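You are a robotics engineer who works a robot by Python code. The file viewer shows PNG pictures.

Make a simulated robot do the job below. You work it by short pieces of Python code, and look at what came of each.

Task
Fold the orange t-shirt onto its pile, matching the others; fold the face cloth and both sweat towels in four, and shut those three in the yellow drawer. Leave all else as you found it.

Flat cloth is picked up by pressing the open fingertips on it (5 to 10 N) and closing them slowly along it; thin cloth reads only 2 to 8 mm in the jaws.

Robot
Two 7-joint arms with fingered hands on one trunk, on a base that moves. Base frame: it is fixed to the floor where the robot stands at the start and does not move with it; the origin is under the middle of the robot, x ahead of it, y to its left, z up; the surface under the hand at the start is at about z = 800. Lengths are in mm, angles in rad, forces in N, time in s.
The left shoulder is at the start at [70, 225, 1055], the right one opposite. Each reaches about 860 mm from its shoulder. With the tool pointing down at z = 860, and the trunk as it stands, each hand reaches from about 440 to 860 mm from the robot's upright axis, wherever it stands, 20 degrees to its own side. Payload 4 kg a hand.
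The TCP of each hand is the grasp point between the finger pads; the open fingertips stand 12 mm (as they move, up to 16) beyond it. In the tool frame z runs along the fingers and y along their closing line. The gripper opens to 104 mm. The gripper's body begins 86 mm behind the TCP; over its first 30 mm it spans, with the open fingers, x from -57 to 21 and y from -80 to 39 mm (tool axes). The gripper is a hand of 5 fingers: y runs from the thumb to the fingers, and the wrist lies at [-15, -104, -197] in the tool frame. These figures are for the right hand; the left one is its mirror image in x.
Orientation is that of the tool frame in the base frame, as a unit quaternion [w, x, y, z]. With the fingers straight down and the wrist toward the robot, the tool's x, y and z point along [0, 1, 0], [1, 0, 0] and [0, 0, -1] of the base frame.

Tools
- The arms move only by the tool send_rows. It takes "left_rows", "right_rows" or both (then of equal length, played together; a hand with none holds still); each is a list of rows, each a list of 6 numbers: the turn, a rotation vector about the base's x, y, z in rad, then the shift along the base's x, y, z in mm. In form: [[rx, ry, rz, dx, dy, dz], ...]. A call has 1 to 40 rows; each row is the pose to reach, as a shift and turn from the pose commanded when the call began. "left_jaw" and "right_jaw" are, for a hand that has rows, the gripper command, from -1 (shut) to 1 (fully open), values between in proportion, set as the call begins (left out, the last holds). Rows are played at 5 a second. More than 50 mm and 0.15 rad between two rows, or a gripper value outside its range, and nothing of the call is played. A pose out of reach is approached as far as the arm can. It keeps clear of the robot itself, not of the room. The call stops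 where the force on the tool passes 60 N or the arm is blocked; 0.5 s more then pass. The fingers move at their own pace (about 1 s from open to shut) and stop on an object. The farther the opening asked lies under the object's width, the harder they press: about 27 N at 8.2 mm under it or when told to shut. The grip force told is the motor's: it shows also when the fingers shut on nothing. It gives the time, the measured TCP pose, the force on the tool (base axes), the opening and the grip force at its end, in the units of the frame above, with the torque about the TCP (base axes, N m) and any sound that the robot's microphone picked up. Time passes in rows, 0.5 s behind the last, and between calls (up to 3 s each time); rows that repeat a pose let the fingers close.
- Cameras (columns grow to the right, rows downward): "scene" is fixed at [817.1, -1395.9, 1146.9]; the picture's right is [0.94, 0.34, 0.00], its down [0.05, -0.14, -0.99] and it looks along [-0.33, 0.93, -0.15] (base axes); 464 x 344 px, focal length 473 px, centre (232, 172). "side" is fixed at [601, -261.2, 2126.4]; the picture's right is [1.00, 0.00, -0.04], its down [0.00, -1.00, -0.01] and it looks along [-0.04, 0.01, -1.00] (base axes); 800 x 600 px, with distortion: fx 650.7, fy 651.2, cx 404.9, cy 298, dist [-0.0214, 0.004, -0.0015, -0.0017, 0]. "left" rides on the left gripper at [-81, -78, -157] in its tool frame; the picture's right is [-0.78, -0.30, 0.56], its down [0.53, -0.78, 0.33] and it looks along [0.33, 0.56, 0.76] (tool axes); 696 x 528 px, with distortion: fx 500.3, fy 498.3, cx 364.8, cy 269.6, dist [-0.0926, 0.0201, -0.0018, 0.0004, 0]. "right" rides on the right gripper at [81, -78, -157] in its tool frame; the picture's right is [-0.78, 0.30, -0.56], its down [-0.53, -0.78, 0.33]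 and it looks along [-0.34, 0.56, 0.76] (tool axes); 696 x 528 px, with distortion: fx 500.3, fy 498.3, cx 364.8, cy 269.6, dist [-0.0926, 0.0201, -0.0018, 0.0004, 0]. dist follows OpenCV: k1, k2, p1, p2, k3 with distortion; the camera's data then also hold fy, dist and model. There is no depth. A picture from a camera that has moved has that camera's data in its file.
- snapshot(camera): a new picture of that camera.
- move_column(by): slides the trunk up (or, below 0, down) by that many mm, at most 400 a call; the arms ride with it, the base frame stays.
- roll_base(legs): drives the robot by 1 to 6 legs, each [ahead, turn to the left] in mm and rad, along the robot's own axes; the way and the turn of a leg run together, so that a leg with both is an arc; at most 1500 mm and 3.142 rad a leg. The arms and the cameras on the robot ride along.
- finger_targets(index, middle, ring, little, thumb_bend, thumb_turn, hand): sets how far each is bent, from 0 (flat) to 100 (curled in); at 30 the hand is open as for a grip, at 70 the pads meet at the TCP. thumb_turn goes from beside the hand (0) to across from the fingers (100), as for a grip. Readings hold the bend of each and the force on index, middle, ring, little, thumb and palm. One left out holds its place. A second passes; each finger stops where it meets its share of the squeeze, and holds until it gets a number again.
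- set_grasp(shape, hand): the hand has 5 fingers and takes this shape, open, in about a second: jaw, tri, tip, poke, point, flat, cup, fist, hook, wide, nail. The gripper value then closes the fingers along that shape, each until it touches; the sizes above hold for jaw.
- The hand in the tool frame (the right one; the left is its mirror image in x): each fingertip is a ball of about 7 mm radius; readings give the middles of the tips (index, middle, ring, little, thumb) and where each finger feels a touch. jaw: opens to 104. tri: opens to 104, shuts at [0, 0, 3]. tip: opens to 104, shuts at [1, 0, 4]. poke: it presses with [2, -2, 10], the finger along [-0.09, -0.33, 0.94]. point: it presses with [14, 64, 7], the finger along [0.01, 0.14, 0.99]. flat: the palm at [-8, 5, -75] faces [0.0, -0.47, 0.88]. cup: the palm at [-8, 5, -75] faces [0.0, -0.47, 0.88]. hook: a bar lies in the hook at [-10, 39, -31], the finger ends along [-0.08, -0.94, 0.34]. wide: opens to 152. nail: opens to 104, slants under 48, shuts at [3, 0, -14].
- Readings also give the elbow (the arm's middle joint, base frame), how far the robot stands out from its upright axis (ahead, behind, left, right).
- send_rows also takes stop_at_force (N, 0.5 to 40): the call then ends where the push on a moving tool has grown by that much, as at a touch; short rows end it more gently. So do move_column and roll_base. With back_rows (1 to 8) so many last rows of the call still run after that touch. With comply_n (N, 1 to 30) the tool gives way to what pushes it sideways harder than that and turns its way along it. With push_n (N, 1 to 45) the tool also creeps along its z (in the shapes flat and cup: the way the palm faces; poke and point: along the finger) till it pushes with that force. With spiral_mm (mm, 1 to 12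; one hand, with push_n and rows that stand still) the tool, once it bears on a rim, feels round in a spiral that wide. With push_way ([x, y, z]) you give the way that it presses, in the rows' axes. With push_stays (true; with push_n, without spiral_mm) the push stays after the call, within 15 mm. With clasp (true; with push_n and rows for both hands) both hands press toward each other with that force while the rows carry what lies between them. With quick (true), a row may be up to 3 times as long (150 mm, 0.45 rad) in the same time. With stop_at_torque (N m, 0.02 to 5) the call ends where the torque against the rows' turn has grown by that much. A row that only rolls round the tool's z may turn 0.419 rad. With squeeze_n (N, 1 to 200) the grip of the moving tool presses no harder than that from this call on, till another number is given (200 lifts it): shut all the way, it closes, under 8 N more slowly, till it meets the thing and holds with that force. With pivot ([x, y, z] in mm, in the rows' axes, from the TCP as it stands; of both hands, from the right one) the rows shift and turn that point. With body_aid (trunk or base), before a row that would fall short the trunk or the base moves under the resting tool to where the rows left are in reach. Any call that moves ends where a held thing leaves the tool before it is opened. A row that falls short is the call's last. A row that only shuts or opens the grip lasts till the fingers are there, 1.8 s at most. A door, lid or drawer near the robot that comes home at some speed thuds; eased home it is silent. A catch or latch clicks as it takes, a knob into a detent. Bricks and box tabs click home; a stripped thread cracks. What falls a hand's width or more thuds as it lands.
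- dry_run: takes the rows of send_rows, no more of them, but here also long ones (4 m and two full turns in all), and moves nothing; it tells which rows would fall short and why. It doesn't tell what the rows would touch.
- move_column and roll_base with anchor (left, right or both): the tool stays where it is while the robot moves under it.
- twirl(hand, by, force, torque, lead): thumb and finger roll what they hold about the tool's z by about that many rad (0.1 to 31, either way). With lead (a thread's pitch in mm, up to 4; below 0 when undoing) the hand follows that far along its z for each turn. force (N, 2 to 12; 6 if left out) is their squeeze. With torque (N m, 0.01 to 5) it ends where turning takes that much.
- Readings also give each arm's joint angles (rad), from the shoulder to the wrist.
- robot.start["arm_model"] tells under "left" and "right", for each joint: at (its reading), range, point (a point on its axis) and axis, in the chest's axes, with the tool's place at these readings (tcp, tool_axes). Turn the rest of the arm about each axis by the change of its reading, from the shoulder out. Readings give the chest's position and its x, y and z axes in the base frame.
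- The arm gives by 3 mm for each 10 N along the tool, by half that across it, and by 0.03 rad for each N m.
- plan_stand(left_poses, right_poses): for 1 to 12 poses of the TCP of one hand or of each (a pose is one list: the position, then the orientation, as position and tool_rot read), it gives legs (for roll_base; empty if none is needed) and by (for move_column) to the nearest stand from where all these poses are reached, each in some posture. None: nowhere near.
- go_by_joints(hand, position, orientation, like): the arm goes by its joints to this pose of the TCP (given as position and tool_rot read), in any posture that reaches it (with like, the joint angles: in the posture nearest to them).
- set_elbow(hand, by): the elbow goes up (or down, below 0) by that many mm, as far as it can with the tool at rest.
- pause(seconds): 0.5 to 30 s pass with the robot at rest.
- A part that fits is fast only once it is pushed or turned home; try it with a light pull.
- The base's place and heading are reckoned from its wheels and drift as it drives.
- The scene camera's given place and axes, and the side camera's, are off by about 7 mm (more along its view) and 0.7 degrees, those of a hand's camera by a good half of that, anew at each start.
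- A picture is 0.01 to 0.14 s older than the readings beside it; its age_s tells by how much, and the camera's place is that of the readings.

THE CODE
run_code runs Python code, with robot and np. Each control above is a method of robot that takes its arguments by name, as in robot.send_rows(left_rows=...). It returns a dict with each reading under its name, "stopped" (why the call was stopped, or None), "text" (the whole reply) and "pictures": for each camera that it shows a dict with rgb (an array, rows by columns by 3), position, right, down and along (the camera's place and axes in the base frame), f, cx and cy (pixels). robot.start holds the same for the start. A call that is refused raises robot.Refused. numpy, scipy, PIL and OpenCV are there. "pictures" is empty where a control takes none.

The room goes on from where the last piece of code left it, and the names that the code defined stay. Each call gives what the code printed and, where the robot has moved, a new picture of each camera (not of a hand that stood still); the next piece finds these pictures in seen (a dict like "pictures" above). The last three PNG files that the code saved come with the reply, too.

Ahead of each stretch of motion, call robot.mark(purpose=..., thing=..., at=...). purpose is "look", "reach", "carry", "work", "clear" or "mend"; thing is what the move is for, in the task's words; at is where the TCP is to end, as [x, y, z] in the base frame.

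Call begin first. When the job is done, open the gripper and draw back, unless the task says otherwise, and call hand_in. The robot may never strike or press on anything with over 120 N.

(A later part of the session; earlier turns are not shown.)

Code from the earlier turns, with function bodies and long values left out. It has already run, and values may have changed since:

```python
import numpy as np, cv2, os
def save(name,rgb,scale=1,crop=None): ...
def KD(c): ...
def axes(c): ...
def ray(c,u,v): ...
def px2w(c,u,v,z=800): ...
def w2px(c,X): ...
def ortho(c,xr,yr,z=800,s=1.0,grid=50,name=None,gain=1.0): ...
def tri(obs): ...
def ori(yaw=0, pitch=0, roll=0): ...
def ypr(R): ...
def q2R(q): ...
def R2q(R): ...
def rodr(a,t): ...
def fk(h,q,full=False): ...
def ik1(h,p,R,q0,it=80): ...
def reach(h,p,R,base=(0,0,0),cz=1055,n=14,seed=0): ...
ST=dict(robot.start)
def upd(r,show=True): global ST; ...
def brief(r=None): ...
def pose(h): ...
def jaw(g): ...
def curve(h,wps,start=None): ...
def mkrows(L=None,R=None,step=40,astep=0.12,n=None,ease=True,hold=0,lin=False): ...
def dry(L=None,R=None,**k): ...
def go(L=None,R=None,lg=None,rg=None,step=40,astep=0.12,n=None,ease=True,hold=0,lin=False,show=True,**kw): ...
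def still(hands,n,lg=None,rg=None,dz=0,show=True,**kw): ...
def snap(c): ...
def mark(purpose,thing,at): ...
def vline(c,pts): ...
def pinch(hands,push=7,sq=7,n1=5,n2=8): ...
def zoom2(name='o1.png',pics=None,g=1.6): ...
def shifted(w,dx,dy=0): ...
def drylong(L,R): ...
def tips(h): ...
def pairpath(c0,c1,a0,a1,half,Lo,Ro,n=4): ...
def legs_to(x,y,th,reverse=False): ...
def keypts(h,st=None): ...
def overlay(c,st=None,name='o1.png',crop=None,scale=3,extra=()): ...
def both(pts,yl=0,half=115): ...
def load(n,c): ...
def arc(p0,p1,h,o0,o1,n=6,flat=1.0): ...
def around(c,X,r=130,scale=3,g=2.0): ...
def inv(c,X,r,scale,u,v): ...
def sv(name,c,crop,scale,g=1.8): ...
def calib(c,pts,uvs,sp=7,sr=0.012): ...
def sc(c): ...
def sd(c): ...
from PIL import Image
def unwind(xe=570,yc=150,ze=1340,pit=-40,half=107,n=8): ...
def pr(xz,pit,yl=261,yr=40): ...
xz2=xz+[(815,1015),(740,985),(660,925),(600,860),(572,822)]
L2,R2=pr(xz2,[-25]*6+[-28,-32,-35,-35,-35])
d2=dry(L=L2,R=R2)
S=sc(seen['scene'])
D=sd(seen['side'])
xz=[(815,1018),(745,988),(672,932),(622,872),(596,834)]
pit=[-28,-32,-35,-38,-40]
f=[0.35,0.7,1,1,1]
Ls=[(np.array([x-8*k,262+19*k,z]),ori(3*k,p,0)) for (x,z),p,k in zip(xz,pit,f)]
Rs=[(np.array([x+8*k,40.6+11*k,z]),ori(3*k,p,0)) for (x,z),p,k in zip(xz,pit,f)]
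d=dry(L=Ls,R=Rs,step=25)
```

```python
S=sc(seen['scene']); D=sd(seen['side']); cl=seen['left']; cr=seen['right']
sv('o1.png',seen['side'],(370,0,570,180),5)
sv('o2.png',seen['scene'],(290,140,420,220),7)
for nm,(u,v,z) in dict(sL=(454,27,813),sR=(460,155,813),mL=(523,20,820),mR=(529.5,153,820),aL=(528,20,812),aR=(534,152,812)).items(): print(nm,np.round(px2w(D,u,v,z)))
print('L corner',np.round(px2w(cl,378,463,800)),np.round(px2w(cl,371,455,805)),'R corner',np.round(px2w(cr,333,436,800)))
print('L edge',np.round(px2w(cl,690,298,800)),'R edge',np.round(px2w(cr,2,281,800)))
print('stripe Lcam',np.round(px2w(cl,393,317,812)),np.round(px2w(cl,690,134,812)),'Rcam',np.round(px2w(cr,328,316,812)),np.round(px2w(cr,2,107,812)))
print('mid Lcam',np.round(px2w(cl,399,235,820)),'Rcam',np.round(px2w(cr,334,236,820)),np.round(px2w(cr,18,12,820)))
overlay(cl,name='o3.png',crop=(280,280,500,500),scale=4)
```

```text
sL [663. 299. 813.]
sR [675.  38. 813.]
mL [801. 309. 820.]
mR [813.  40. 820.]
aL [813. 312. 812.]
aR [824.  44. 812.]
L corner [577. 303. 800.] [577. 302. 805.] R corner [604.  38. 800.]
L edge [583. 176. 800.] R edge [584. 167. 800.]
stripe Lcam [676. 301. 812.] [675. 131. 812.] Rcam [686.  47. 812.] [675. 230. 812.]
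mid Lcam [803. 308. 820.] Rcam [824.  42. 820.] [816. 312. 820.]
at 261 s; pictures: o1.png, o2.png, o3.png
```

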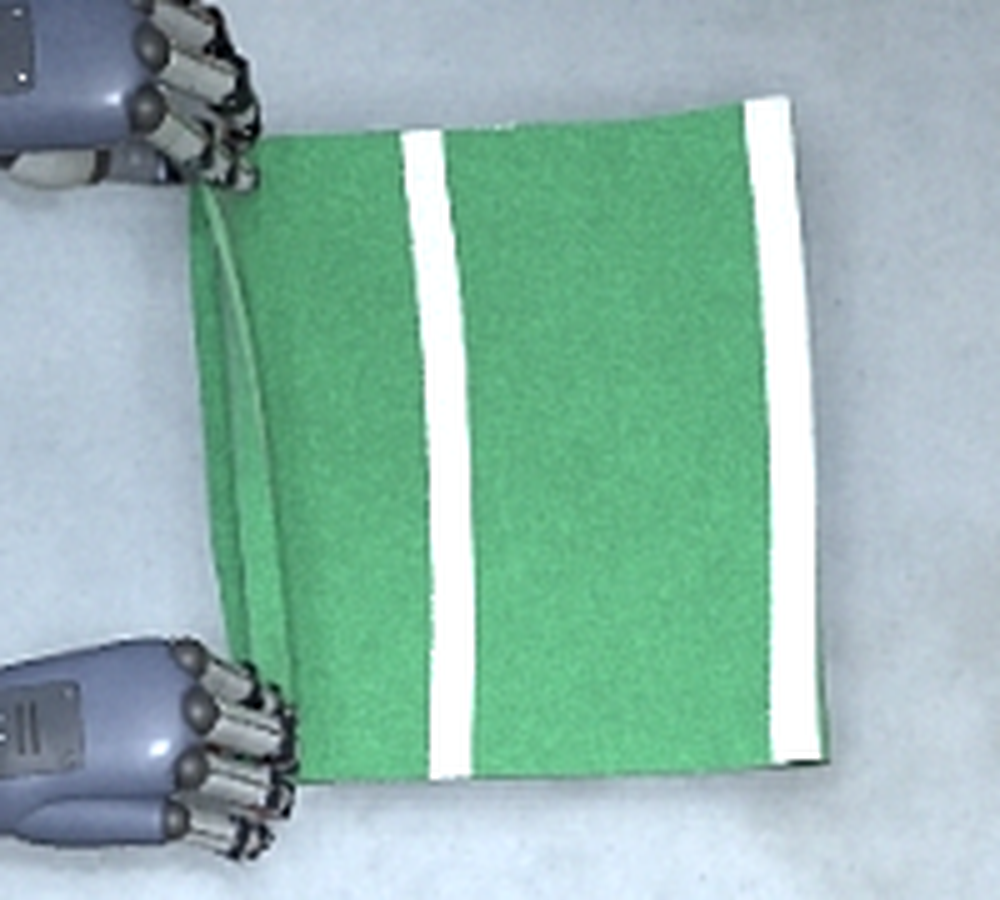

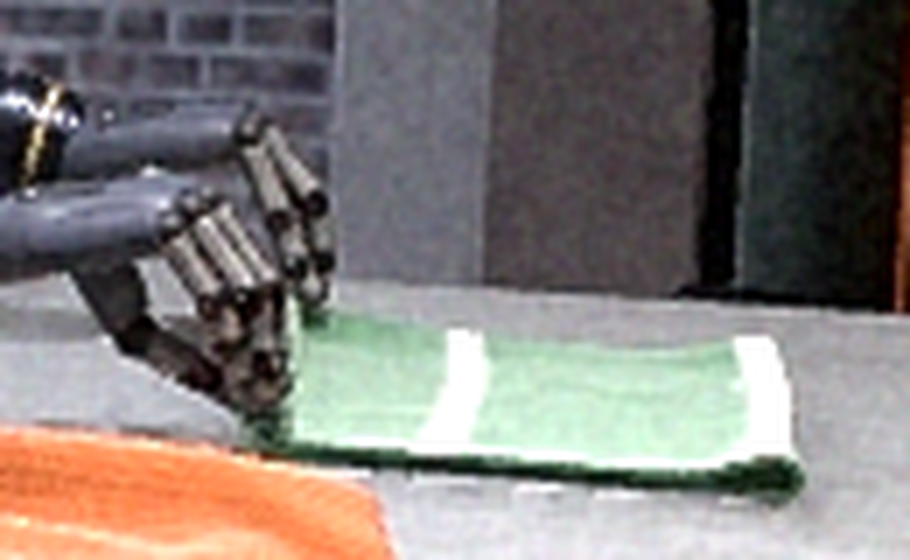

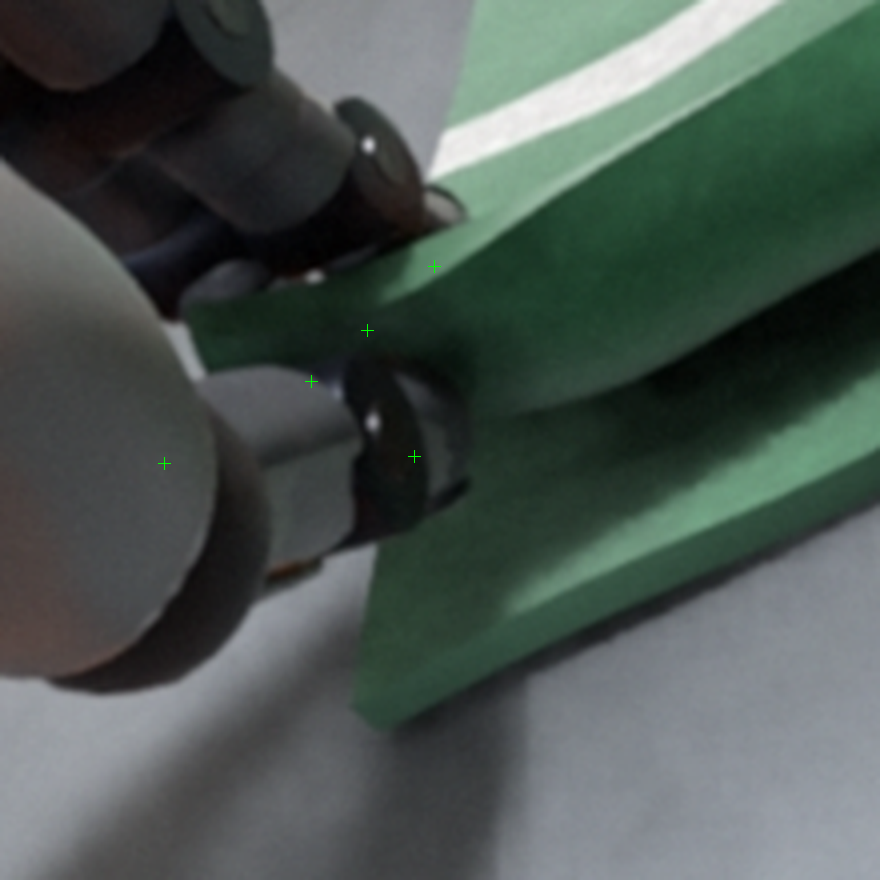

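```python
xz=[(640,880),(720,950),(790,1005),(822,1022),(790,990),(738,942),(690,895),(652,858),(628,836)]
pit=[-37,-33,-29,-27,-30,-33,-37,-40,-42]
Ls=[(np.array([x-9,282,z]),ori(3,p,0)) for (x,z),p in zip(xz,pit)]
Rs=[(np.array([x+11,51,z]),ori(3,p,0)) for (x,z),p in zip(xz,pit)]
d=dry(L=Ls,R=Rs,step=30)
if 'every row' in d['text']:
    mark('mend','green sweat towel',[628,166,836])
    r=go(L=Ls,R=Rs,step=30)
    D=sd(snap('side')); sv('o1.png',D,(370,0,570,180),5)
```

```text
dry 23 rows: every row is in reach
left fingertips at the last pose, as now bent (base frame): [[626.0, 276.0, 835.0], [624.0, 293.0, 833.0], [618.0, 309.0, 834.0], [609.0, 325.0, 845.0], [613.0, 284.0, 825.0]]
right fingertips at the last pose, as now bent (base frame): [[645.0, 59.0, 835.0], [641.0, 41.0, 832.0], [640.0, 25.0, 836.0], [634.0, 9.0, 846.0], [633.0, 54.0, 827.0]]
t 266.2 stopped: None base [97.2, 18.8, 0.039] chest z 1441.5
  L [618.4 282.  836. ] ypr [  3.2 -42.   -0.3] F [ 4.7 -3.1 -1.6] gap 0.0 grip 11.7 ff [0.1, 0.0, 0.0, 0.1, 0.0, 0.1] elb [177.0, 229.0, 1112.0]
  R [638.2  52.1 836.3] ypr [  2.8 -42.    0.3] F [ 2.6  2.5 -1. ] gap 0.0 grip 14.0 ff [0.0, 0.2, 0.0, 0.0, 0.0, 0.1] elb [326.0, -136.0, 1157.0]
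  >> left joints allow a turn about the tool's z of: [5.061, -0.175] | right joints allow a turn about the tool's z of: [0.0, -3.142]
at 266 s; pictures: scene, right, left, side, o1.png
```

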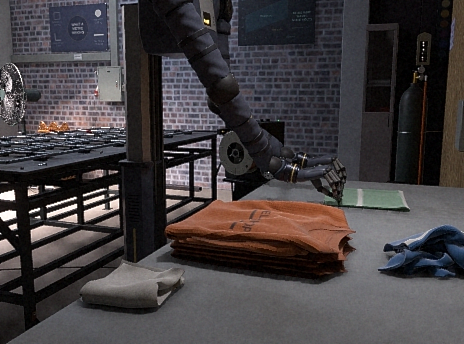

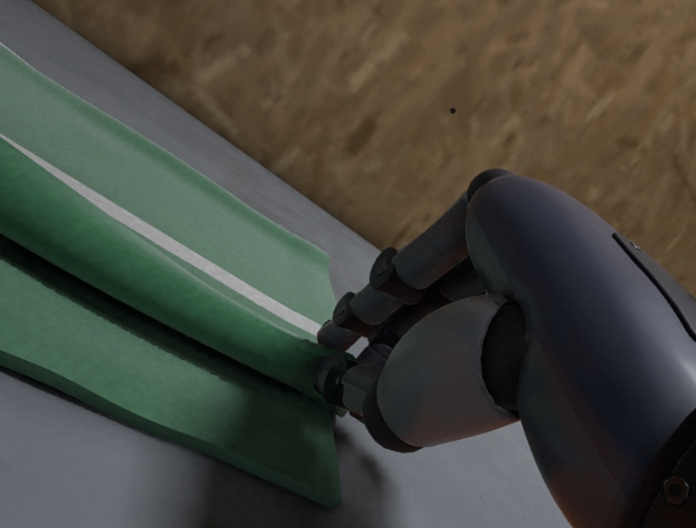

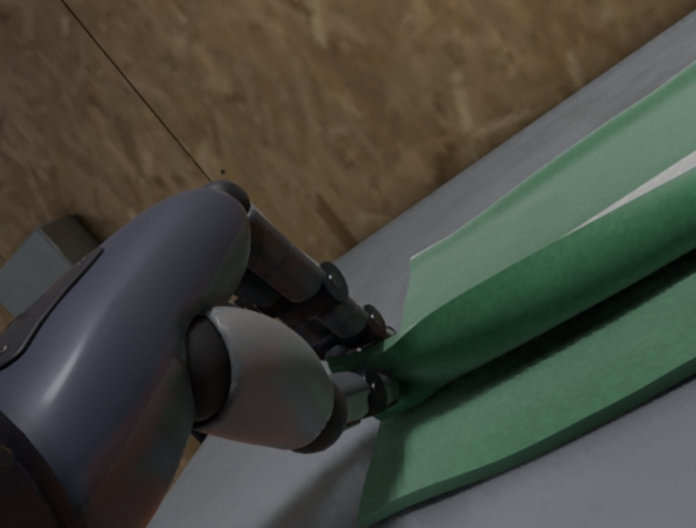

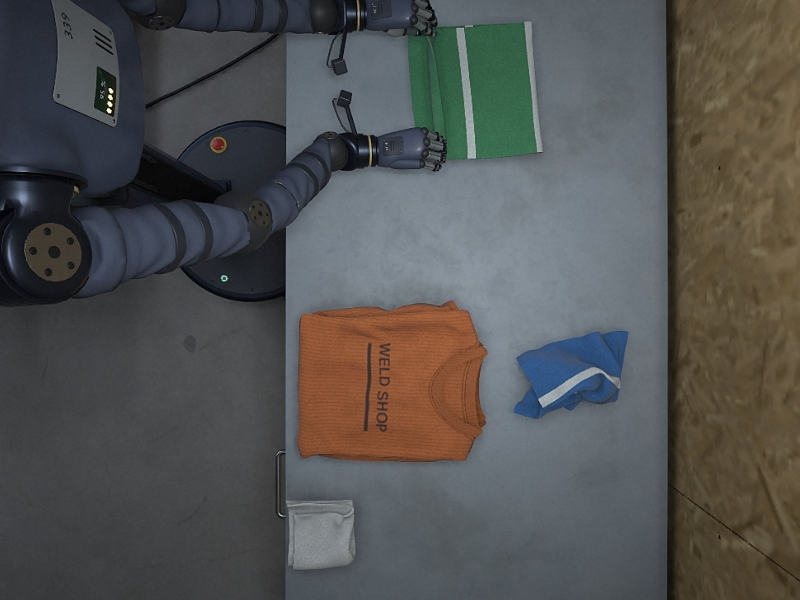

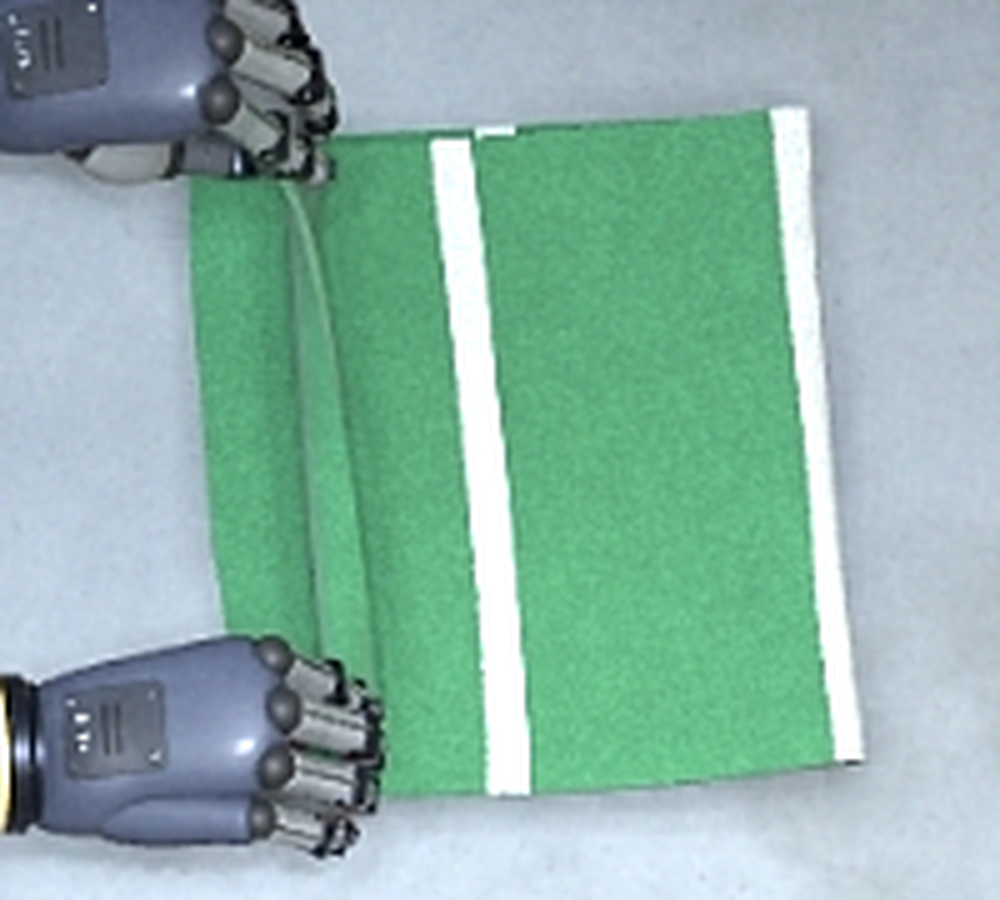

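```python
brief(ST)
mark('work','green sweat towel',[609,172,830])
r=go(L=[(np.array([599,287,830.]),ori(3,-45,0))],R=[(np.array([620,58,830.]),ori(3,-45,0))],step=10)
sv('o1.png',snap('side'),(370,0,570,180),5)
```

```text
t 266.2 stopped: None base [97.2, 18.8, 0.039] chest z 1441.5
  L [618.4 282.  836. ] ypr [  3.2 -42.   -0.3] F [ 4.7 -3.1 -1.6] gap 0.0 grip 11.7 ff [0.1, 0.0, 0.0, 0.1, 0.0, 0.1] elb [177.0, 229.0, 1112.0]
  R [638.2  52.1 836.3] ypr [  2.8 -42.    0.3] F [ 2.6  2.5 -1. ] gap 0.0 grip 14.0 ff [0.0, 0.2, 0.0, 0.0, 0.0, 0.1] elb [326.0, -136.0, 1157.0]
t 266.9 stopped: None base [97.2, 18.8, 0.039] chest z 1441.5
  L [615.  282.8 834.9] ypr [  3.  -42.4  -0.2] F [ 4.8 -3.8 -1.4] gap 0.0 grip 11.8 ff [0.0, 0.0, 0.0, 0.0, 0.0, 0.0] elb [175.0, 229.0, 1112.0]
  R [638.6  51.8 836.3] ypr [  2.8 -42.4   0.4] F [ 0.7  4.7 -2.1] gap 0.0 grip 13.6 ff [0.0, 0.0, 0.0, 0.0, 0.0, 0.0] elb [325.0, -134.0, 1157.0]
  >> right hand out of reach, approached as far as the arm can: row 1 (row 1: the arm would meet the robot's body; short by 4.0 mm and 0.017 rad) | left joints allow a turn about the tool's z of: [5.061, -0.175] | right joints allow a turn about the tool's z of: [0.0, -3.142]
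at 267 s; pictures: scene, left, side, o1.png
```

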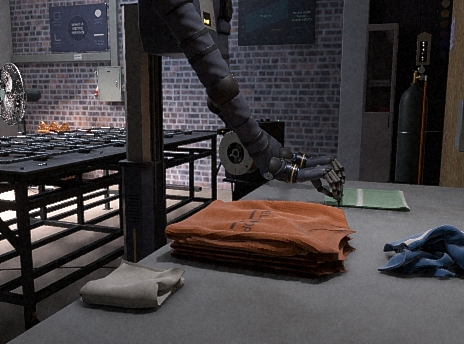

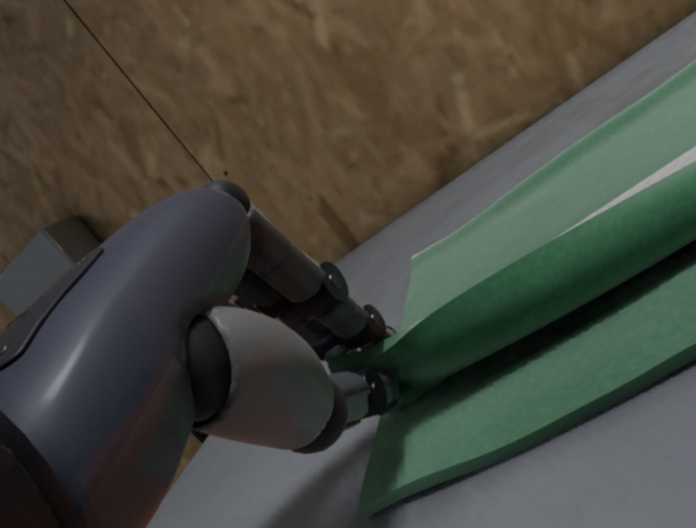

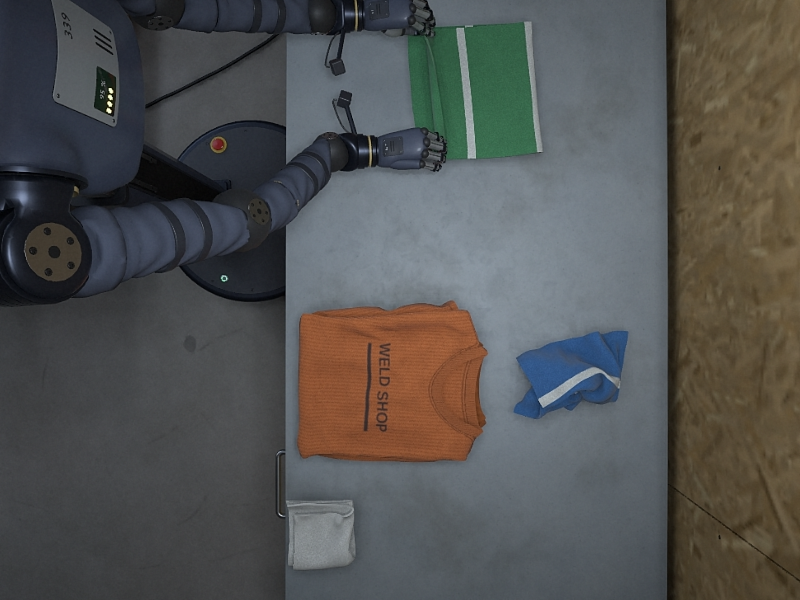

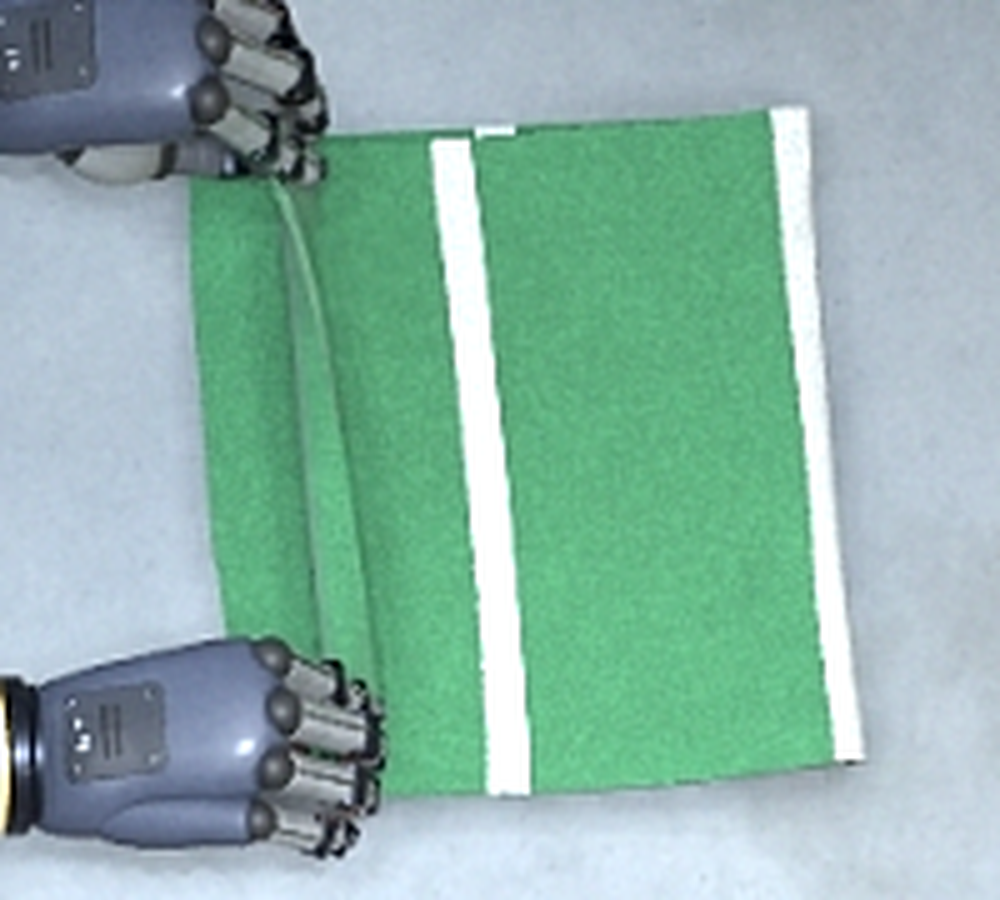

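```python
for yw,pt in [(3,-40),(12,-42),(18,-42),(12,-35),(25,-40)]:
    Ls=[(np.array([599,287,830.]),ori(3,-45,0)),(np.array([575,287,842.]),ori(3,-45,0)),(np.array([545,287,870.]),ori(0,-35,0))]
    Rs=[(np.array([620,58,830.]),ori(yw,pt,0)),(np.array([596,58,842.]),ori(yw+5,pt,0)),(np.array([566,55,870.]),ori(yw+15,-30,0))]
    import io,contextlib
    with contextlib.redirect_stdout(io.StringIO()): d=dry(L=Ls,R=Rs,step=10)
    print(yw,pt,d['text'].split('\n')[0][:300])
def dq(**k):
    with contextlib.redirect_stdout(io.StringIO()): d=dry(**k)
    t=d['text'].split('\n'); t=' | '.join(x for x in t if 'fingertips' not in x)
    return ('every row' in d['text']), t[:400]
```

```text
3 -40 right hand would fall short: row 1, 2 (row 1: the arm would meet the robot's body; short by 5.0 mm and 0.0 rad; another posture of the arm reaches the last pose; with body_aid the robot looks for a place from which the rows are in reach)
12 -42 every row is in reach
18 -42 every row is in reach
12 -35 every row is in reach
25 -40 every row is in reach
at 267 s; pictures: scene, side
```

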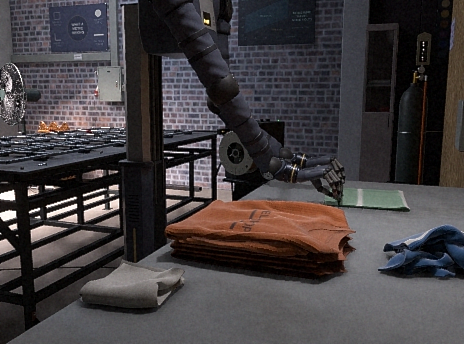

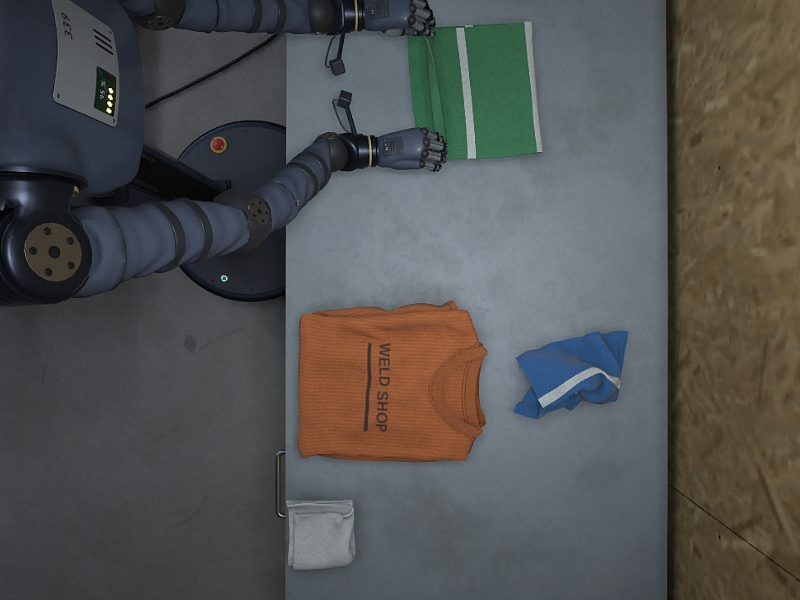

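```python
A=dict(L=[(np.array([598,287,830.]),ori(3,-45,0))],R=[(np.array([619,58,830.]),ori(14,-42,0))],step=8)
ok,t=dq(**A); print(ok,t)
if ok:
    r=go(**A)
    B=dict(L=[(np.array([590,287,836.]),ori(3,-45,0)),(np.array([570,287,843.]),ori(3,-45,0)),(np.array([545,287,862.]),ori(0,-38,0)),(np.array([540,280,900.]),ori(-8,-28,0))],
           R=[(np.array([611,58,836.]),ori(16,-42,0)),(np.array([591,58,843.]),ori(20,-42,0)),(np.array([566,55,862.]),ori(28,-34,0)),(np.array([560,48,900.]),ori(40,-24,0))],step=12)
    ok,t=dq(**B); print(ok,t)
    if ok:
        mark('clear','green sweat towel',[550,165,900])
        r=go(lg=30,rg=30,**B)
    sv('o1.png',snap('side'),(370,0,570,180),5)
```

```text
True every row is in reach
t 268.4 stopped: None base [97.3, 18.8, 0.039] chest z 1441.6
  L [597.8 287.5 830.2] ypr [  3.  -45.2   0.3] F [ 4.4 -2.6 -1.7] gap 0.0 grip 12.2 ff [0.0, 0.0, 0.0, 0.0, 0.1, 0.1] elb [166.0, 242.0, 1111.0]
  R [619.   57.9 829.8] ypr [ 13.8 -41.9   0.1] F [1.2 3.  0.2] gap 0.0 grip 13.7 ff [0.0, 0.1, 0.0, 0.1, 0.1, 0.0] elb [326.0, -177.0, 1150.0]
  >> left joints allow a turn about the tool's z of: [5.061, -0.349] | right joints allow a turn about the tool's z of: [0.175, -1.92]
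True every row is in reach
t 271.0 stopped: None base [97.2, 18.8, 0.039] chest z 1441.6
  L [540.3 280.  900.4] ypr [ -7.8 -28.    0. ] F [ 5.  -2.4 -0.5] gap 29.2 grip 0.0 ff [0.0, 0.0, 0.1, 0.0, 0.0, 0.0] elb [78.0, 370.0, 1147.0]
  R [560.2  48.  900.3] ypr [ 40.2 -23.9  -0.1] F [ 0.2  2.8 -1.2] gap 31.2 grip 0.1 ff [0.0, 0.1, 0.0, 0.0, 0.0, 0.0] elb [384.0, -326.0, 1216.0]
  >> left joints allow a turn about the tool's z of: [5.061, -0.524] | right joints allow a turn about the tool's z of: [2.269, -5.236]
at 271 s; pictures: scene, right, left, side, o1.png
```

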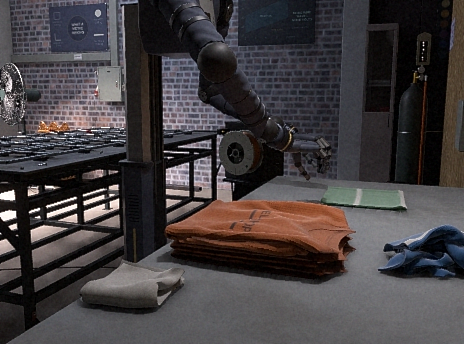

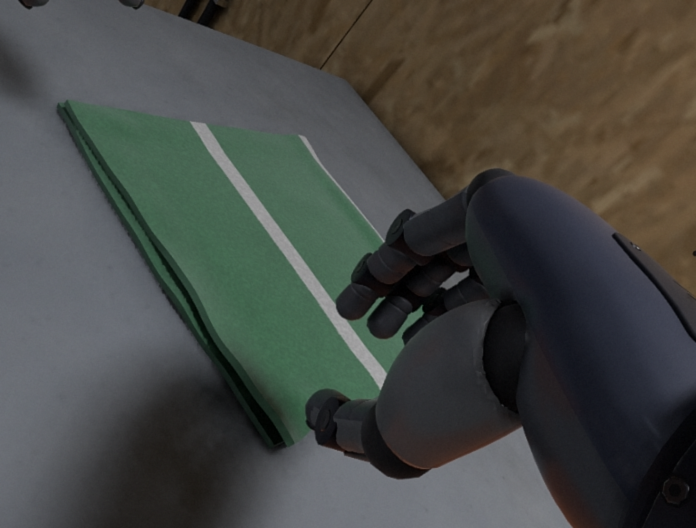

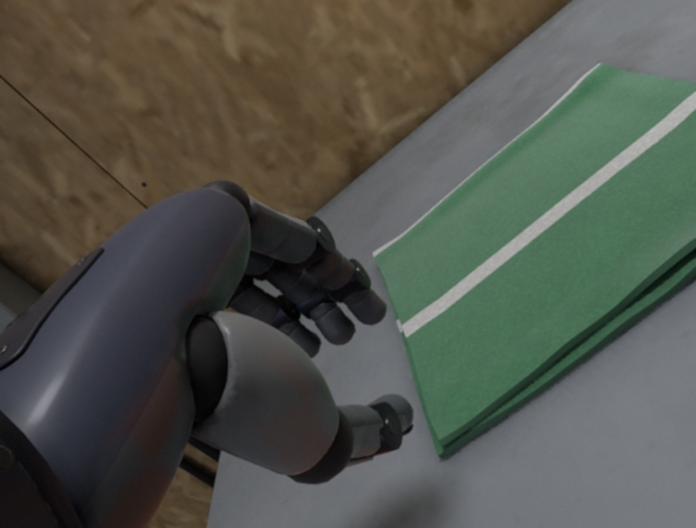

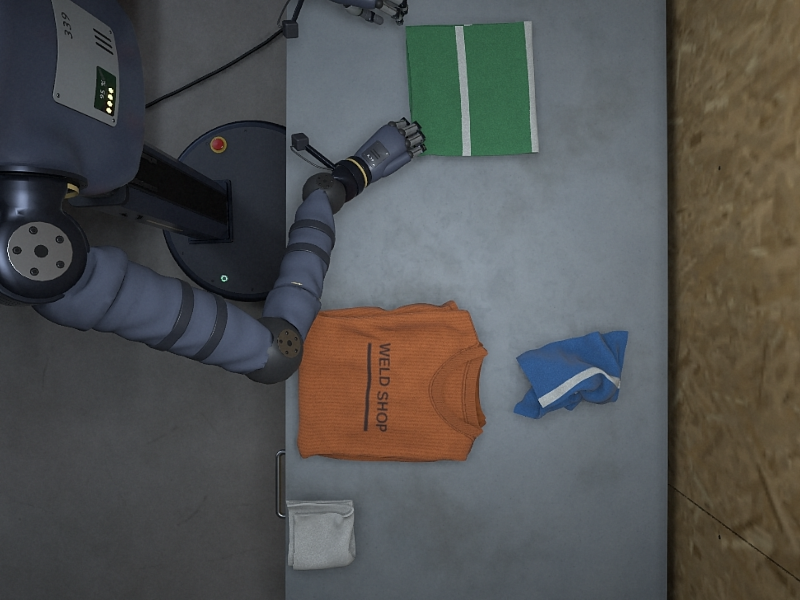

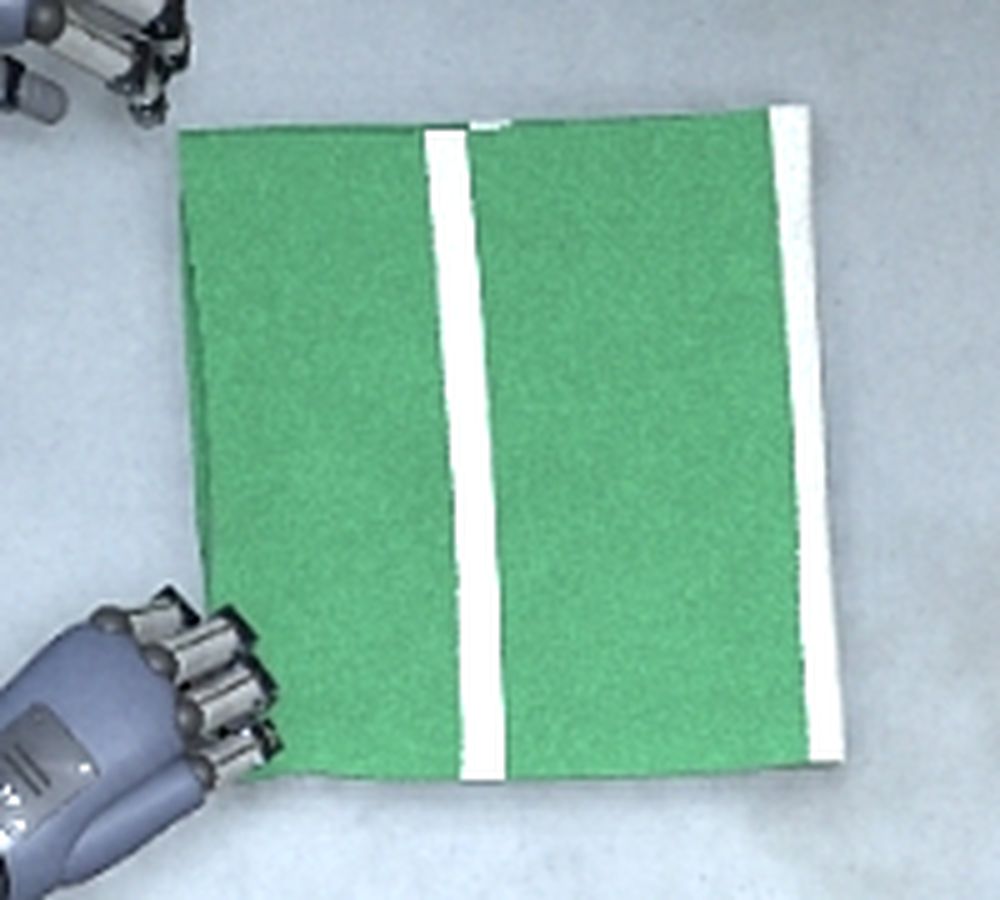

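```python
D=sd(seen['side']); cl=seen['left']; cr=seen['right']
for nm,(u,v,z) in dict(NL=(406,26,808),FL=(531.5,21,815),FR=(539,152,815),Rm=(466,156,810),NR=(413,154,808)).items(): print(nm,np.round(px2w(D,u,v,z)))
print('Rcam NR',np.round(px2w(cr,275,448,800)),np.round(px2w(cr,290,444,808)),'NL',np.round(px2w(cr,58,106,803)),'Lcam NL',np.round(px2w(cl,443,460,800)),'FL',np.round(px2w(cl,373,254,815)),'FR',np.round(px2w(cl,602,63,818)))
Rp=[((615,45,815),ori(92,-5,0)),((610,170,920),ori(92,15,0)),((603,275,835),ori(92,30,0)),((603,320,870),ori(92,25,0))]
Lp=[((800,48,815),ori(-88,5,0)),((795,175,920),ori(-88,-15,0)),((788,280,835),ori(-88,-30,0)),((788,325,870),ori(-88,-25,0))]
import time; t0=time.time()
for base in [(230,60,-10),(240,100,0),(250,60,5),(240,130,-10),(260,40,0),(260,70,15),(260,100,-15)]:
    for cz in [1230]:
        print(base,cz,[np.round(reach('right',np.array(p,float),R,base,cz),2) for p,R in Rp],[np.round(reach('left',np.array(p,float),R,base,cz),2) for p,R in Lp])
print(time.time()-t0)
```

```text
NL [565. 304. 808.]
FL [819. 309. 815.]
FR [833.  43. 815.]
Rm [687.  37. 810.]
NR [579.  42. 808.]
Rcam NR [589.  47. 800.] [592.  44. 808.] NL [571. 308. 803.] Lcam NL [572. 307. 800.] FL [811. 307. 815.] FR [822.  44. 818.]
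Traceback (most recent call last):
  File "code96", line 10, in <module>
    print(base,cz,[np.round(reach('right',np.array(p,float),R,base,cz),2) for p,R in Rp],[np.round(reach('left',np.array(p,float),R,base,cz),2) for p,R in Lp])
                   ~~~~~~~~^^^^^^^^^^^^^^^^^^^^^^^^^^^^^^^^^^^^^^^^^^^^^^
ValueError: setting an array element with a sequence. The requested array has an inhomogeneous shape after 1 dimensions. The detected shape was (3,) + inhomogeneous part.
at 271 s; pictures: none, as the robot has not moved
```

```python
print(reach('right',np.array(Rp[0][0],float),Rp[0][1],(240,100,0),1230))
def mg(h,p,R,base,cz):
    o=reach(h,np.array(p,float),R,base,cz)
    return o
t0=time.time()
for base in [(230,60,-10),(240,100,0),(250,60,5),(260,40,0),(260,70,15)]:
    for cz in [1230]:
        print(base,cz)
        print('   R',[(np.round(o[0],2),np.round(o[1],2)) if np.ndim(o[1])==0 else np.round(o[0],2) for o in [mg('right',p,R,base,cz) for p,R in Rp]])
        print('   L',[(np.round(o[0],2),np.round(o[1],2)) if np.ndim(o[1])==0 else np.round(o[0],2) for o in [mg('left',p,R,base,cz) for p,R in Lp]])
print(time.time()-t0)
```

```text
(0.59, [0.39, 0.63, -0.83, 1.92, 1.21, -1.15, -0.8], [427.0, -306.0, 980.0])
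(230, 60, -10) 1230
Traceback (most recent call last):
  File "code97", line 10, in <module>
    print('   R',[(np.round(o[0],2),np.round(o[1],2)) if np.ndim(o[1])==0 else np.round(o[0],2) for o in [mg('right',p,R,base,cz) for p,R in Rp]])
                                                                 ~^^^
TypeError: 'NoneType' object is not subscriptable
at 271 s; pictures: none, as the robot has not moved
```

```python
def mg(h,p,R,base,cz):
    o=reach(h,np.array(p,float),R,base,cz)
    return None if o is None else float(o[0])
t0=time.time()
for base in [(230,60,-10),(240,100,0),(250,60,5),(260,40,0),(260,70,15),(250,130,0),(240,100,12)]:
    for cz in [1230]:
        print(base,cz,'R',[mg('right',p,R,base,cz) for p,R in Rp],'L',[mg('left',p,R,base,cz) for p,R in Lp])
print(time.time()-t0)
```

```text
(230, 60, -10) 1230 R [0.8, 0.33, None, None] L [0.93, 0.85, 0.84, 0.67]
(240, 100, 0) 1230 R [0.59, 0.62, 0.15, 0.07] L [0.57, 0.81, 0.78, 0.66]
(250, 60, 5) 1230 R [0.52, 0.58, 0.13, 0.04] L [0.55, 0.74, 0.8, 0.55]
(260, 40, 0) 1230 R [0.58, 0.47, None, None] L [0.77, 0.78, 0.7, 0.57]
(260, 70, 15) 1230 R [0.37, 0.44, 0.36, 0.28] L [0.26, 0.65, 0.55, 0.51]
(250, 130, 0) 1230 R [0.55, 0.54, 0.25, 0.17] L [0.5, 0.84, 0.78, 0.73]
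(240, 100, 12) 1230 R [0.44, 0.46, 0.39, 0.32] L [0.18, 0.72, 0.59, 0.55]
2.2567050457000732
at 271 s; pictures: none, as the robot has not moved
```

```python
legs=legs_to(255,85,10); print(legs)
mark('reach','green sweat towel',[800,48,815])
r=robot.roll_base(legs=legs); upd(r)
r=robot.move_column(by=-205,anchor='both'); upd(r)
D=snap('side'); Image.fromarray(D['rgb']).save('o1.png')
```

```text
[[0, 0.3582185176112631], [171.12358107519842, 0], [0, -0.22268559241183006]]
t 275.0 stopped: None base [255.8, 81.6, 0.177] chest z 1440.9
  L [658.1 405.5 899.8] ypr [ -0.3 -28.   -0.1] F [ 2.4  0.5 -1.4] gap 29.2 grip 0.1 ff [0.0, 0.0, 0.0, 0.1, 0.0, 0.1] elb [188.0, 434.0, 1148.0]
  R [709.9 178.2 900.4] ypr [ 48.1 -23.9  -0. ] F [-0.3  2.3  0. ] gap 31.2 grip 0.1 ff [0.0, 0.0, 0.0, 0.0, 0.0, 0.0] elb [590.0, -216.0, 1218.0]
t 278.6 stopped: None base [255.9, 81.6, 0.177] chest z 1236.7
  L [658.6 405.8 900.4] ypr [ -0.4 -28.   -0.1] F [ 4.2 -0.7 -1.6] gap 29.2 grip 0.0 ff [0.0, 0.0, 0.0, 0.0, 0.1, 0.0] elb [183.0, 529.0, 1006.0]
  R [710.  177.7 901.2] ypr [ 48.1 -23.9  -0. ] F [-1.7  1.8  0.7] gap 31.2 grip 0.1 ff [0.0, 0.1, 0.0, 0.0, 0.0, 0.1] elb [649.0, -256.0, 1132.0]
at 279 s; pictures: scene, right, left, side, o1.png
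```

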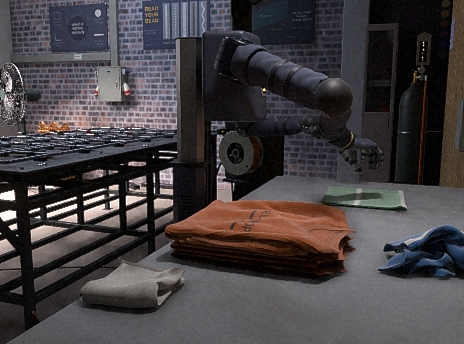

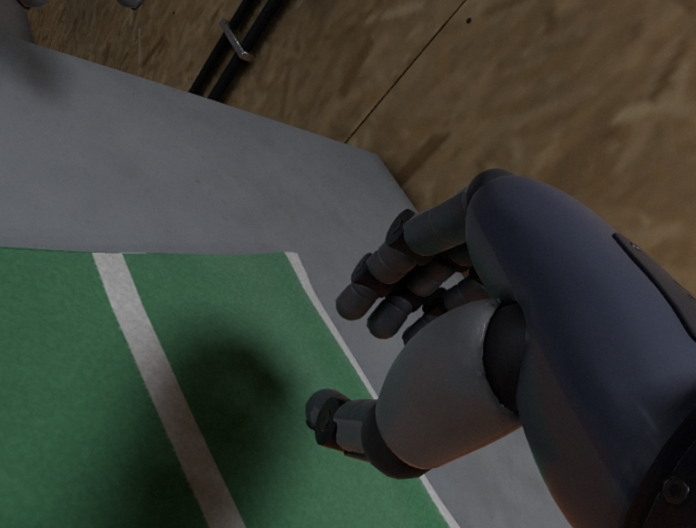

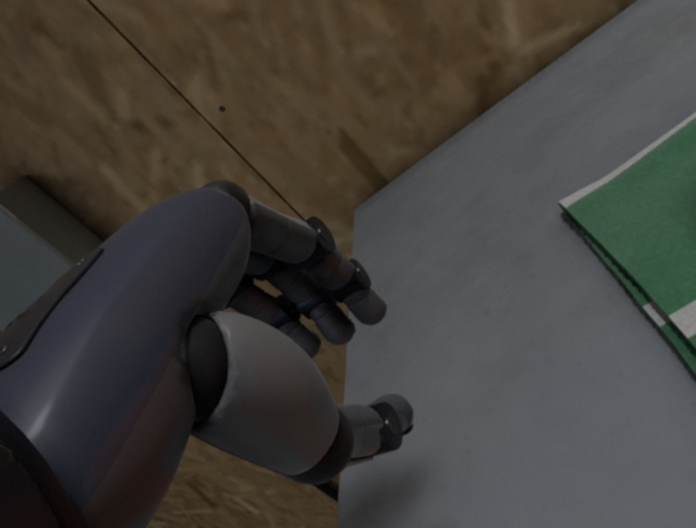

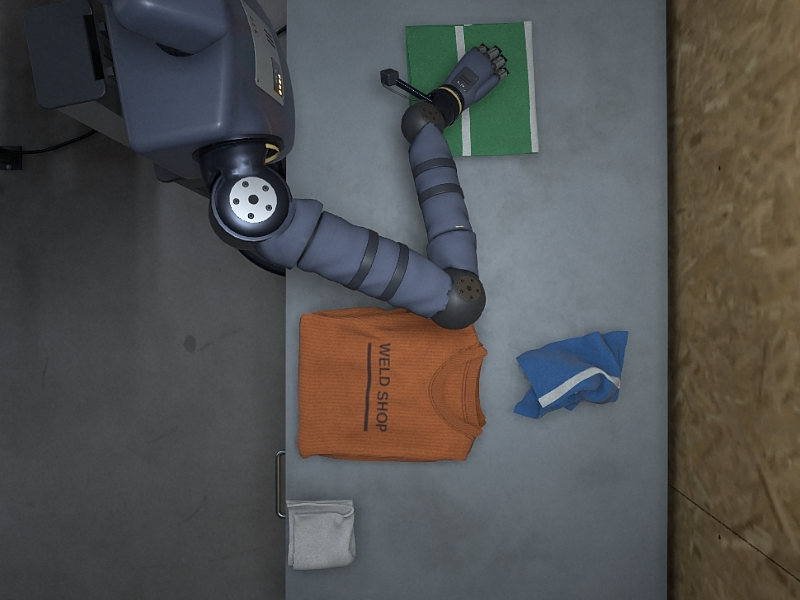

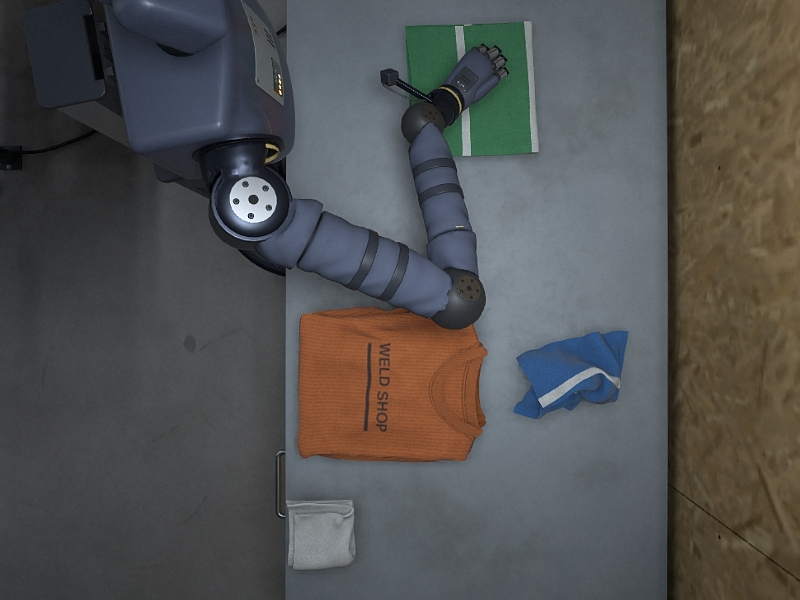

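```python
print('FL now',np.round(px2w(seen['left'],560,203,818)),np.round(px2w(seen['right'],296,252,818)))
A=dict(L=[(np.array([765,250,900.]),ori(-50,-10,0)),(np.array([795,85,875.]),ori(-85,4,0)),(np.array([795,56,846.]),ori(-89,6,0))],
       R=[(np.array([650,105,895.]),ori(72,-14,0)),(np.array([620,62,872.]),ori(88,-7,0)),(np.array([616,55,846.]),ori(91,-6,0))])
ok,t=dq(**A); print(ok,t)
A2=dict(L=A['L']+[(np.array([795,56,815.]),ori(-89,6,0)),(np.array([792,170,920.]),ori(-89,-15,0)),(np.array([788,275,838.]),ori(-89,-32,0)),(np.array([788,320,870.]),ori(-89,-28,0))],
        R=A['R']+[(np.array([616,55,815.]),ori(91,-6,0)),(np.array([611,170,920.]),ori(91,12,0)),(np.array([605,275,838.]),ori(91,30,0)),(np.array([605,320,870.]),ori(91,25,0))],step=50,astep=0.15)
ok2,t=dq(**A2); print(ok2,t)
if ok and ok2:
    r=go(lg=40,rg=40,**A)
```

```text
FL now [814. 310. 818.] [818. 307. 818.]
True every row is in reach
True every row is in reach
t 282.7 stopped: None base [255.9, 81.6, 0.177] chest z 1236.8
  L [794.1  55.9 845.2] ypr [-89.    6.   -0.2] F [ 1.4 -1.4  3. ] gap 38.5 grip 0.0 ff [0.0, 0.0, 0.0, 0.0, 0.1, 0.1] elb [568.0, 336.0, 1069.0]
  R [615.8  55.  845.5] ypr [91.1 -6.2  0.1] F [-2.5  2.1  2.4] gap 39.2 grip 0.1 ff [0.0, 0.0, 0.0, 0.0, 0.0, 0.0] elb [650.0, -292.0, 1247.0]
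  >> left joints allow a turn about the tool's z of: [0.524, -2.094] | right joints allow a turn about the tool's z of: [2.618, -4.887]
at 283 s; pictures: scene, right, left, side
```

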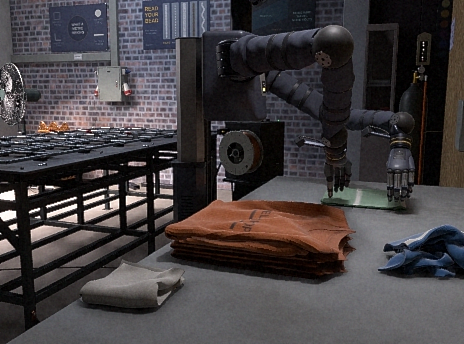

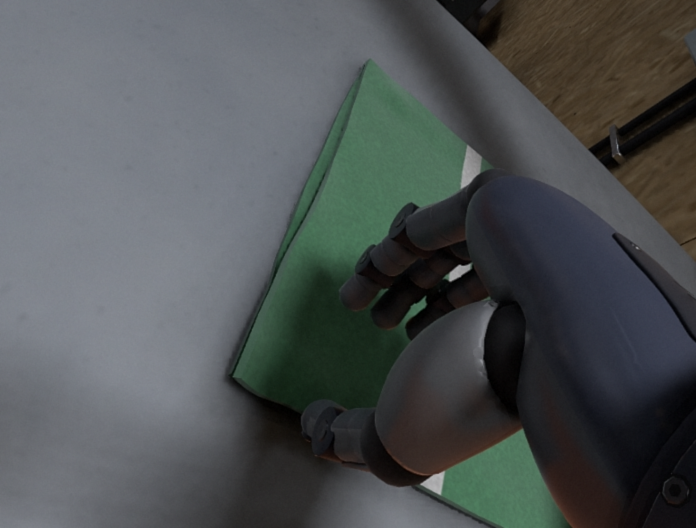

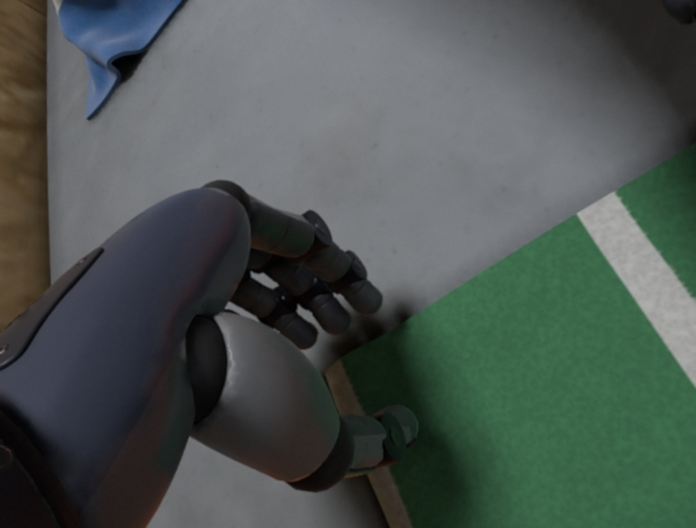

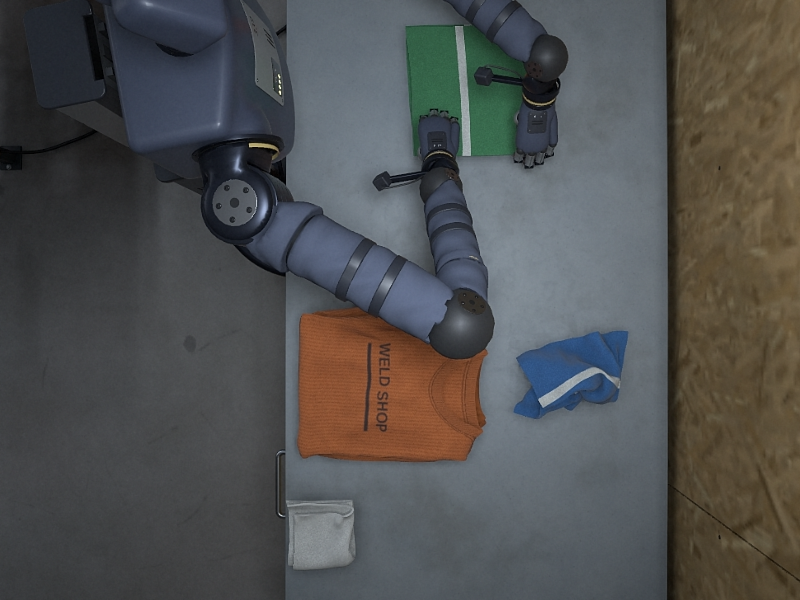

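```python
cl=seen['left']; cr=seen['right']
print('R corner',np.round(px2w(cr,234,377,811)),'edge',np.round(px2w(cr,262,396,811)),np.round(px2w(cr,298,411,811)),np.round(px2w(cr,441,493,811)),'NL',np.round(px2w(cr,371,60,811)))
print('L edge',np.round(px2w(cl,328,371,815)),np.round(px2w(cl,342,358,820)),np.round(px2w(cl,410,318,812)),np.round(px2w(cl,577,213,811)),np.round(px2w(cl,690,146,811)))
print(np.round(tips('right'))); print(np.round(tips('left')))
sv('o1.png',cr,(200,300,480,520),3); sv('o2.png',cl,(280,250,560,500),3)
```

```text
R corner [581.  40. 811.] edge [595.  38. 811.] [612.  40. 811.] [695.  39. 811.] NL [569. 300. 811.]
L edge [832.  41. 815.] [820.  41. 820.] [784.  37. 812.] [702.  35. 811.] [654.  36. 811.]
[[610.  82. 845.]
 [627.  83. 844.]
 [642.  84. 848.]
 [658.  84. 861.]
 [616.  27. 839.]]
[[788.  30. 838.]
 [806.  30. 838.]
 [823.  29. 841.]
 [838.  27. 853.]
 [794.  85. 845.]]
at 283 s; pictures: o1.png, o2.png
```

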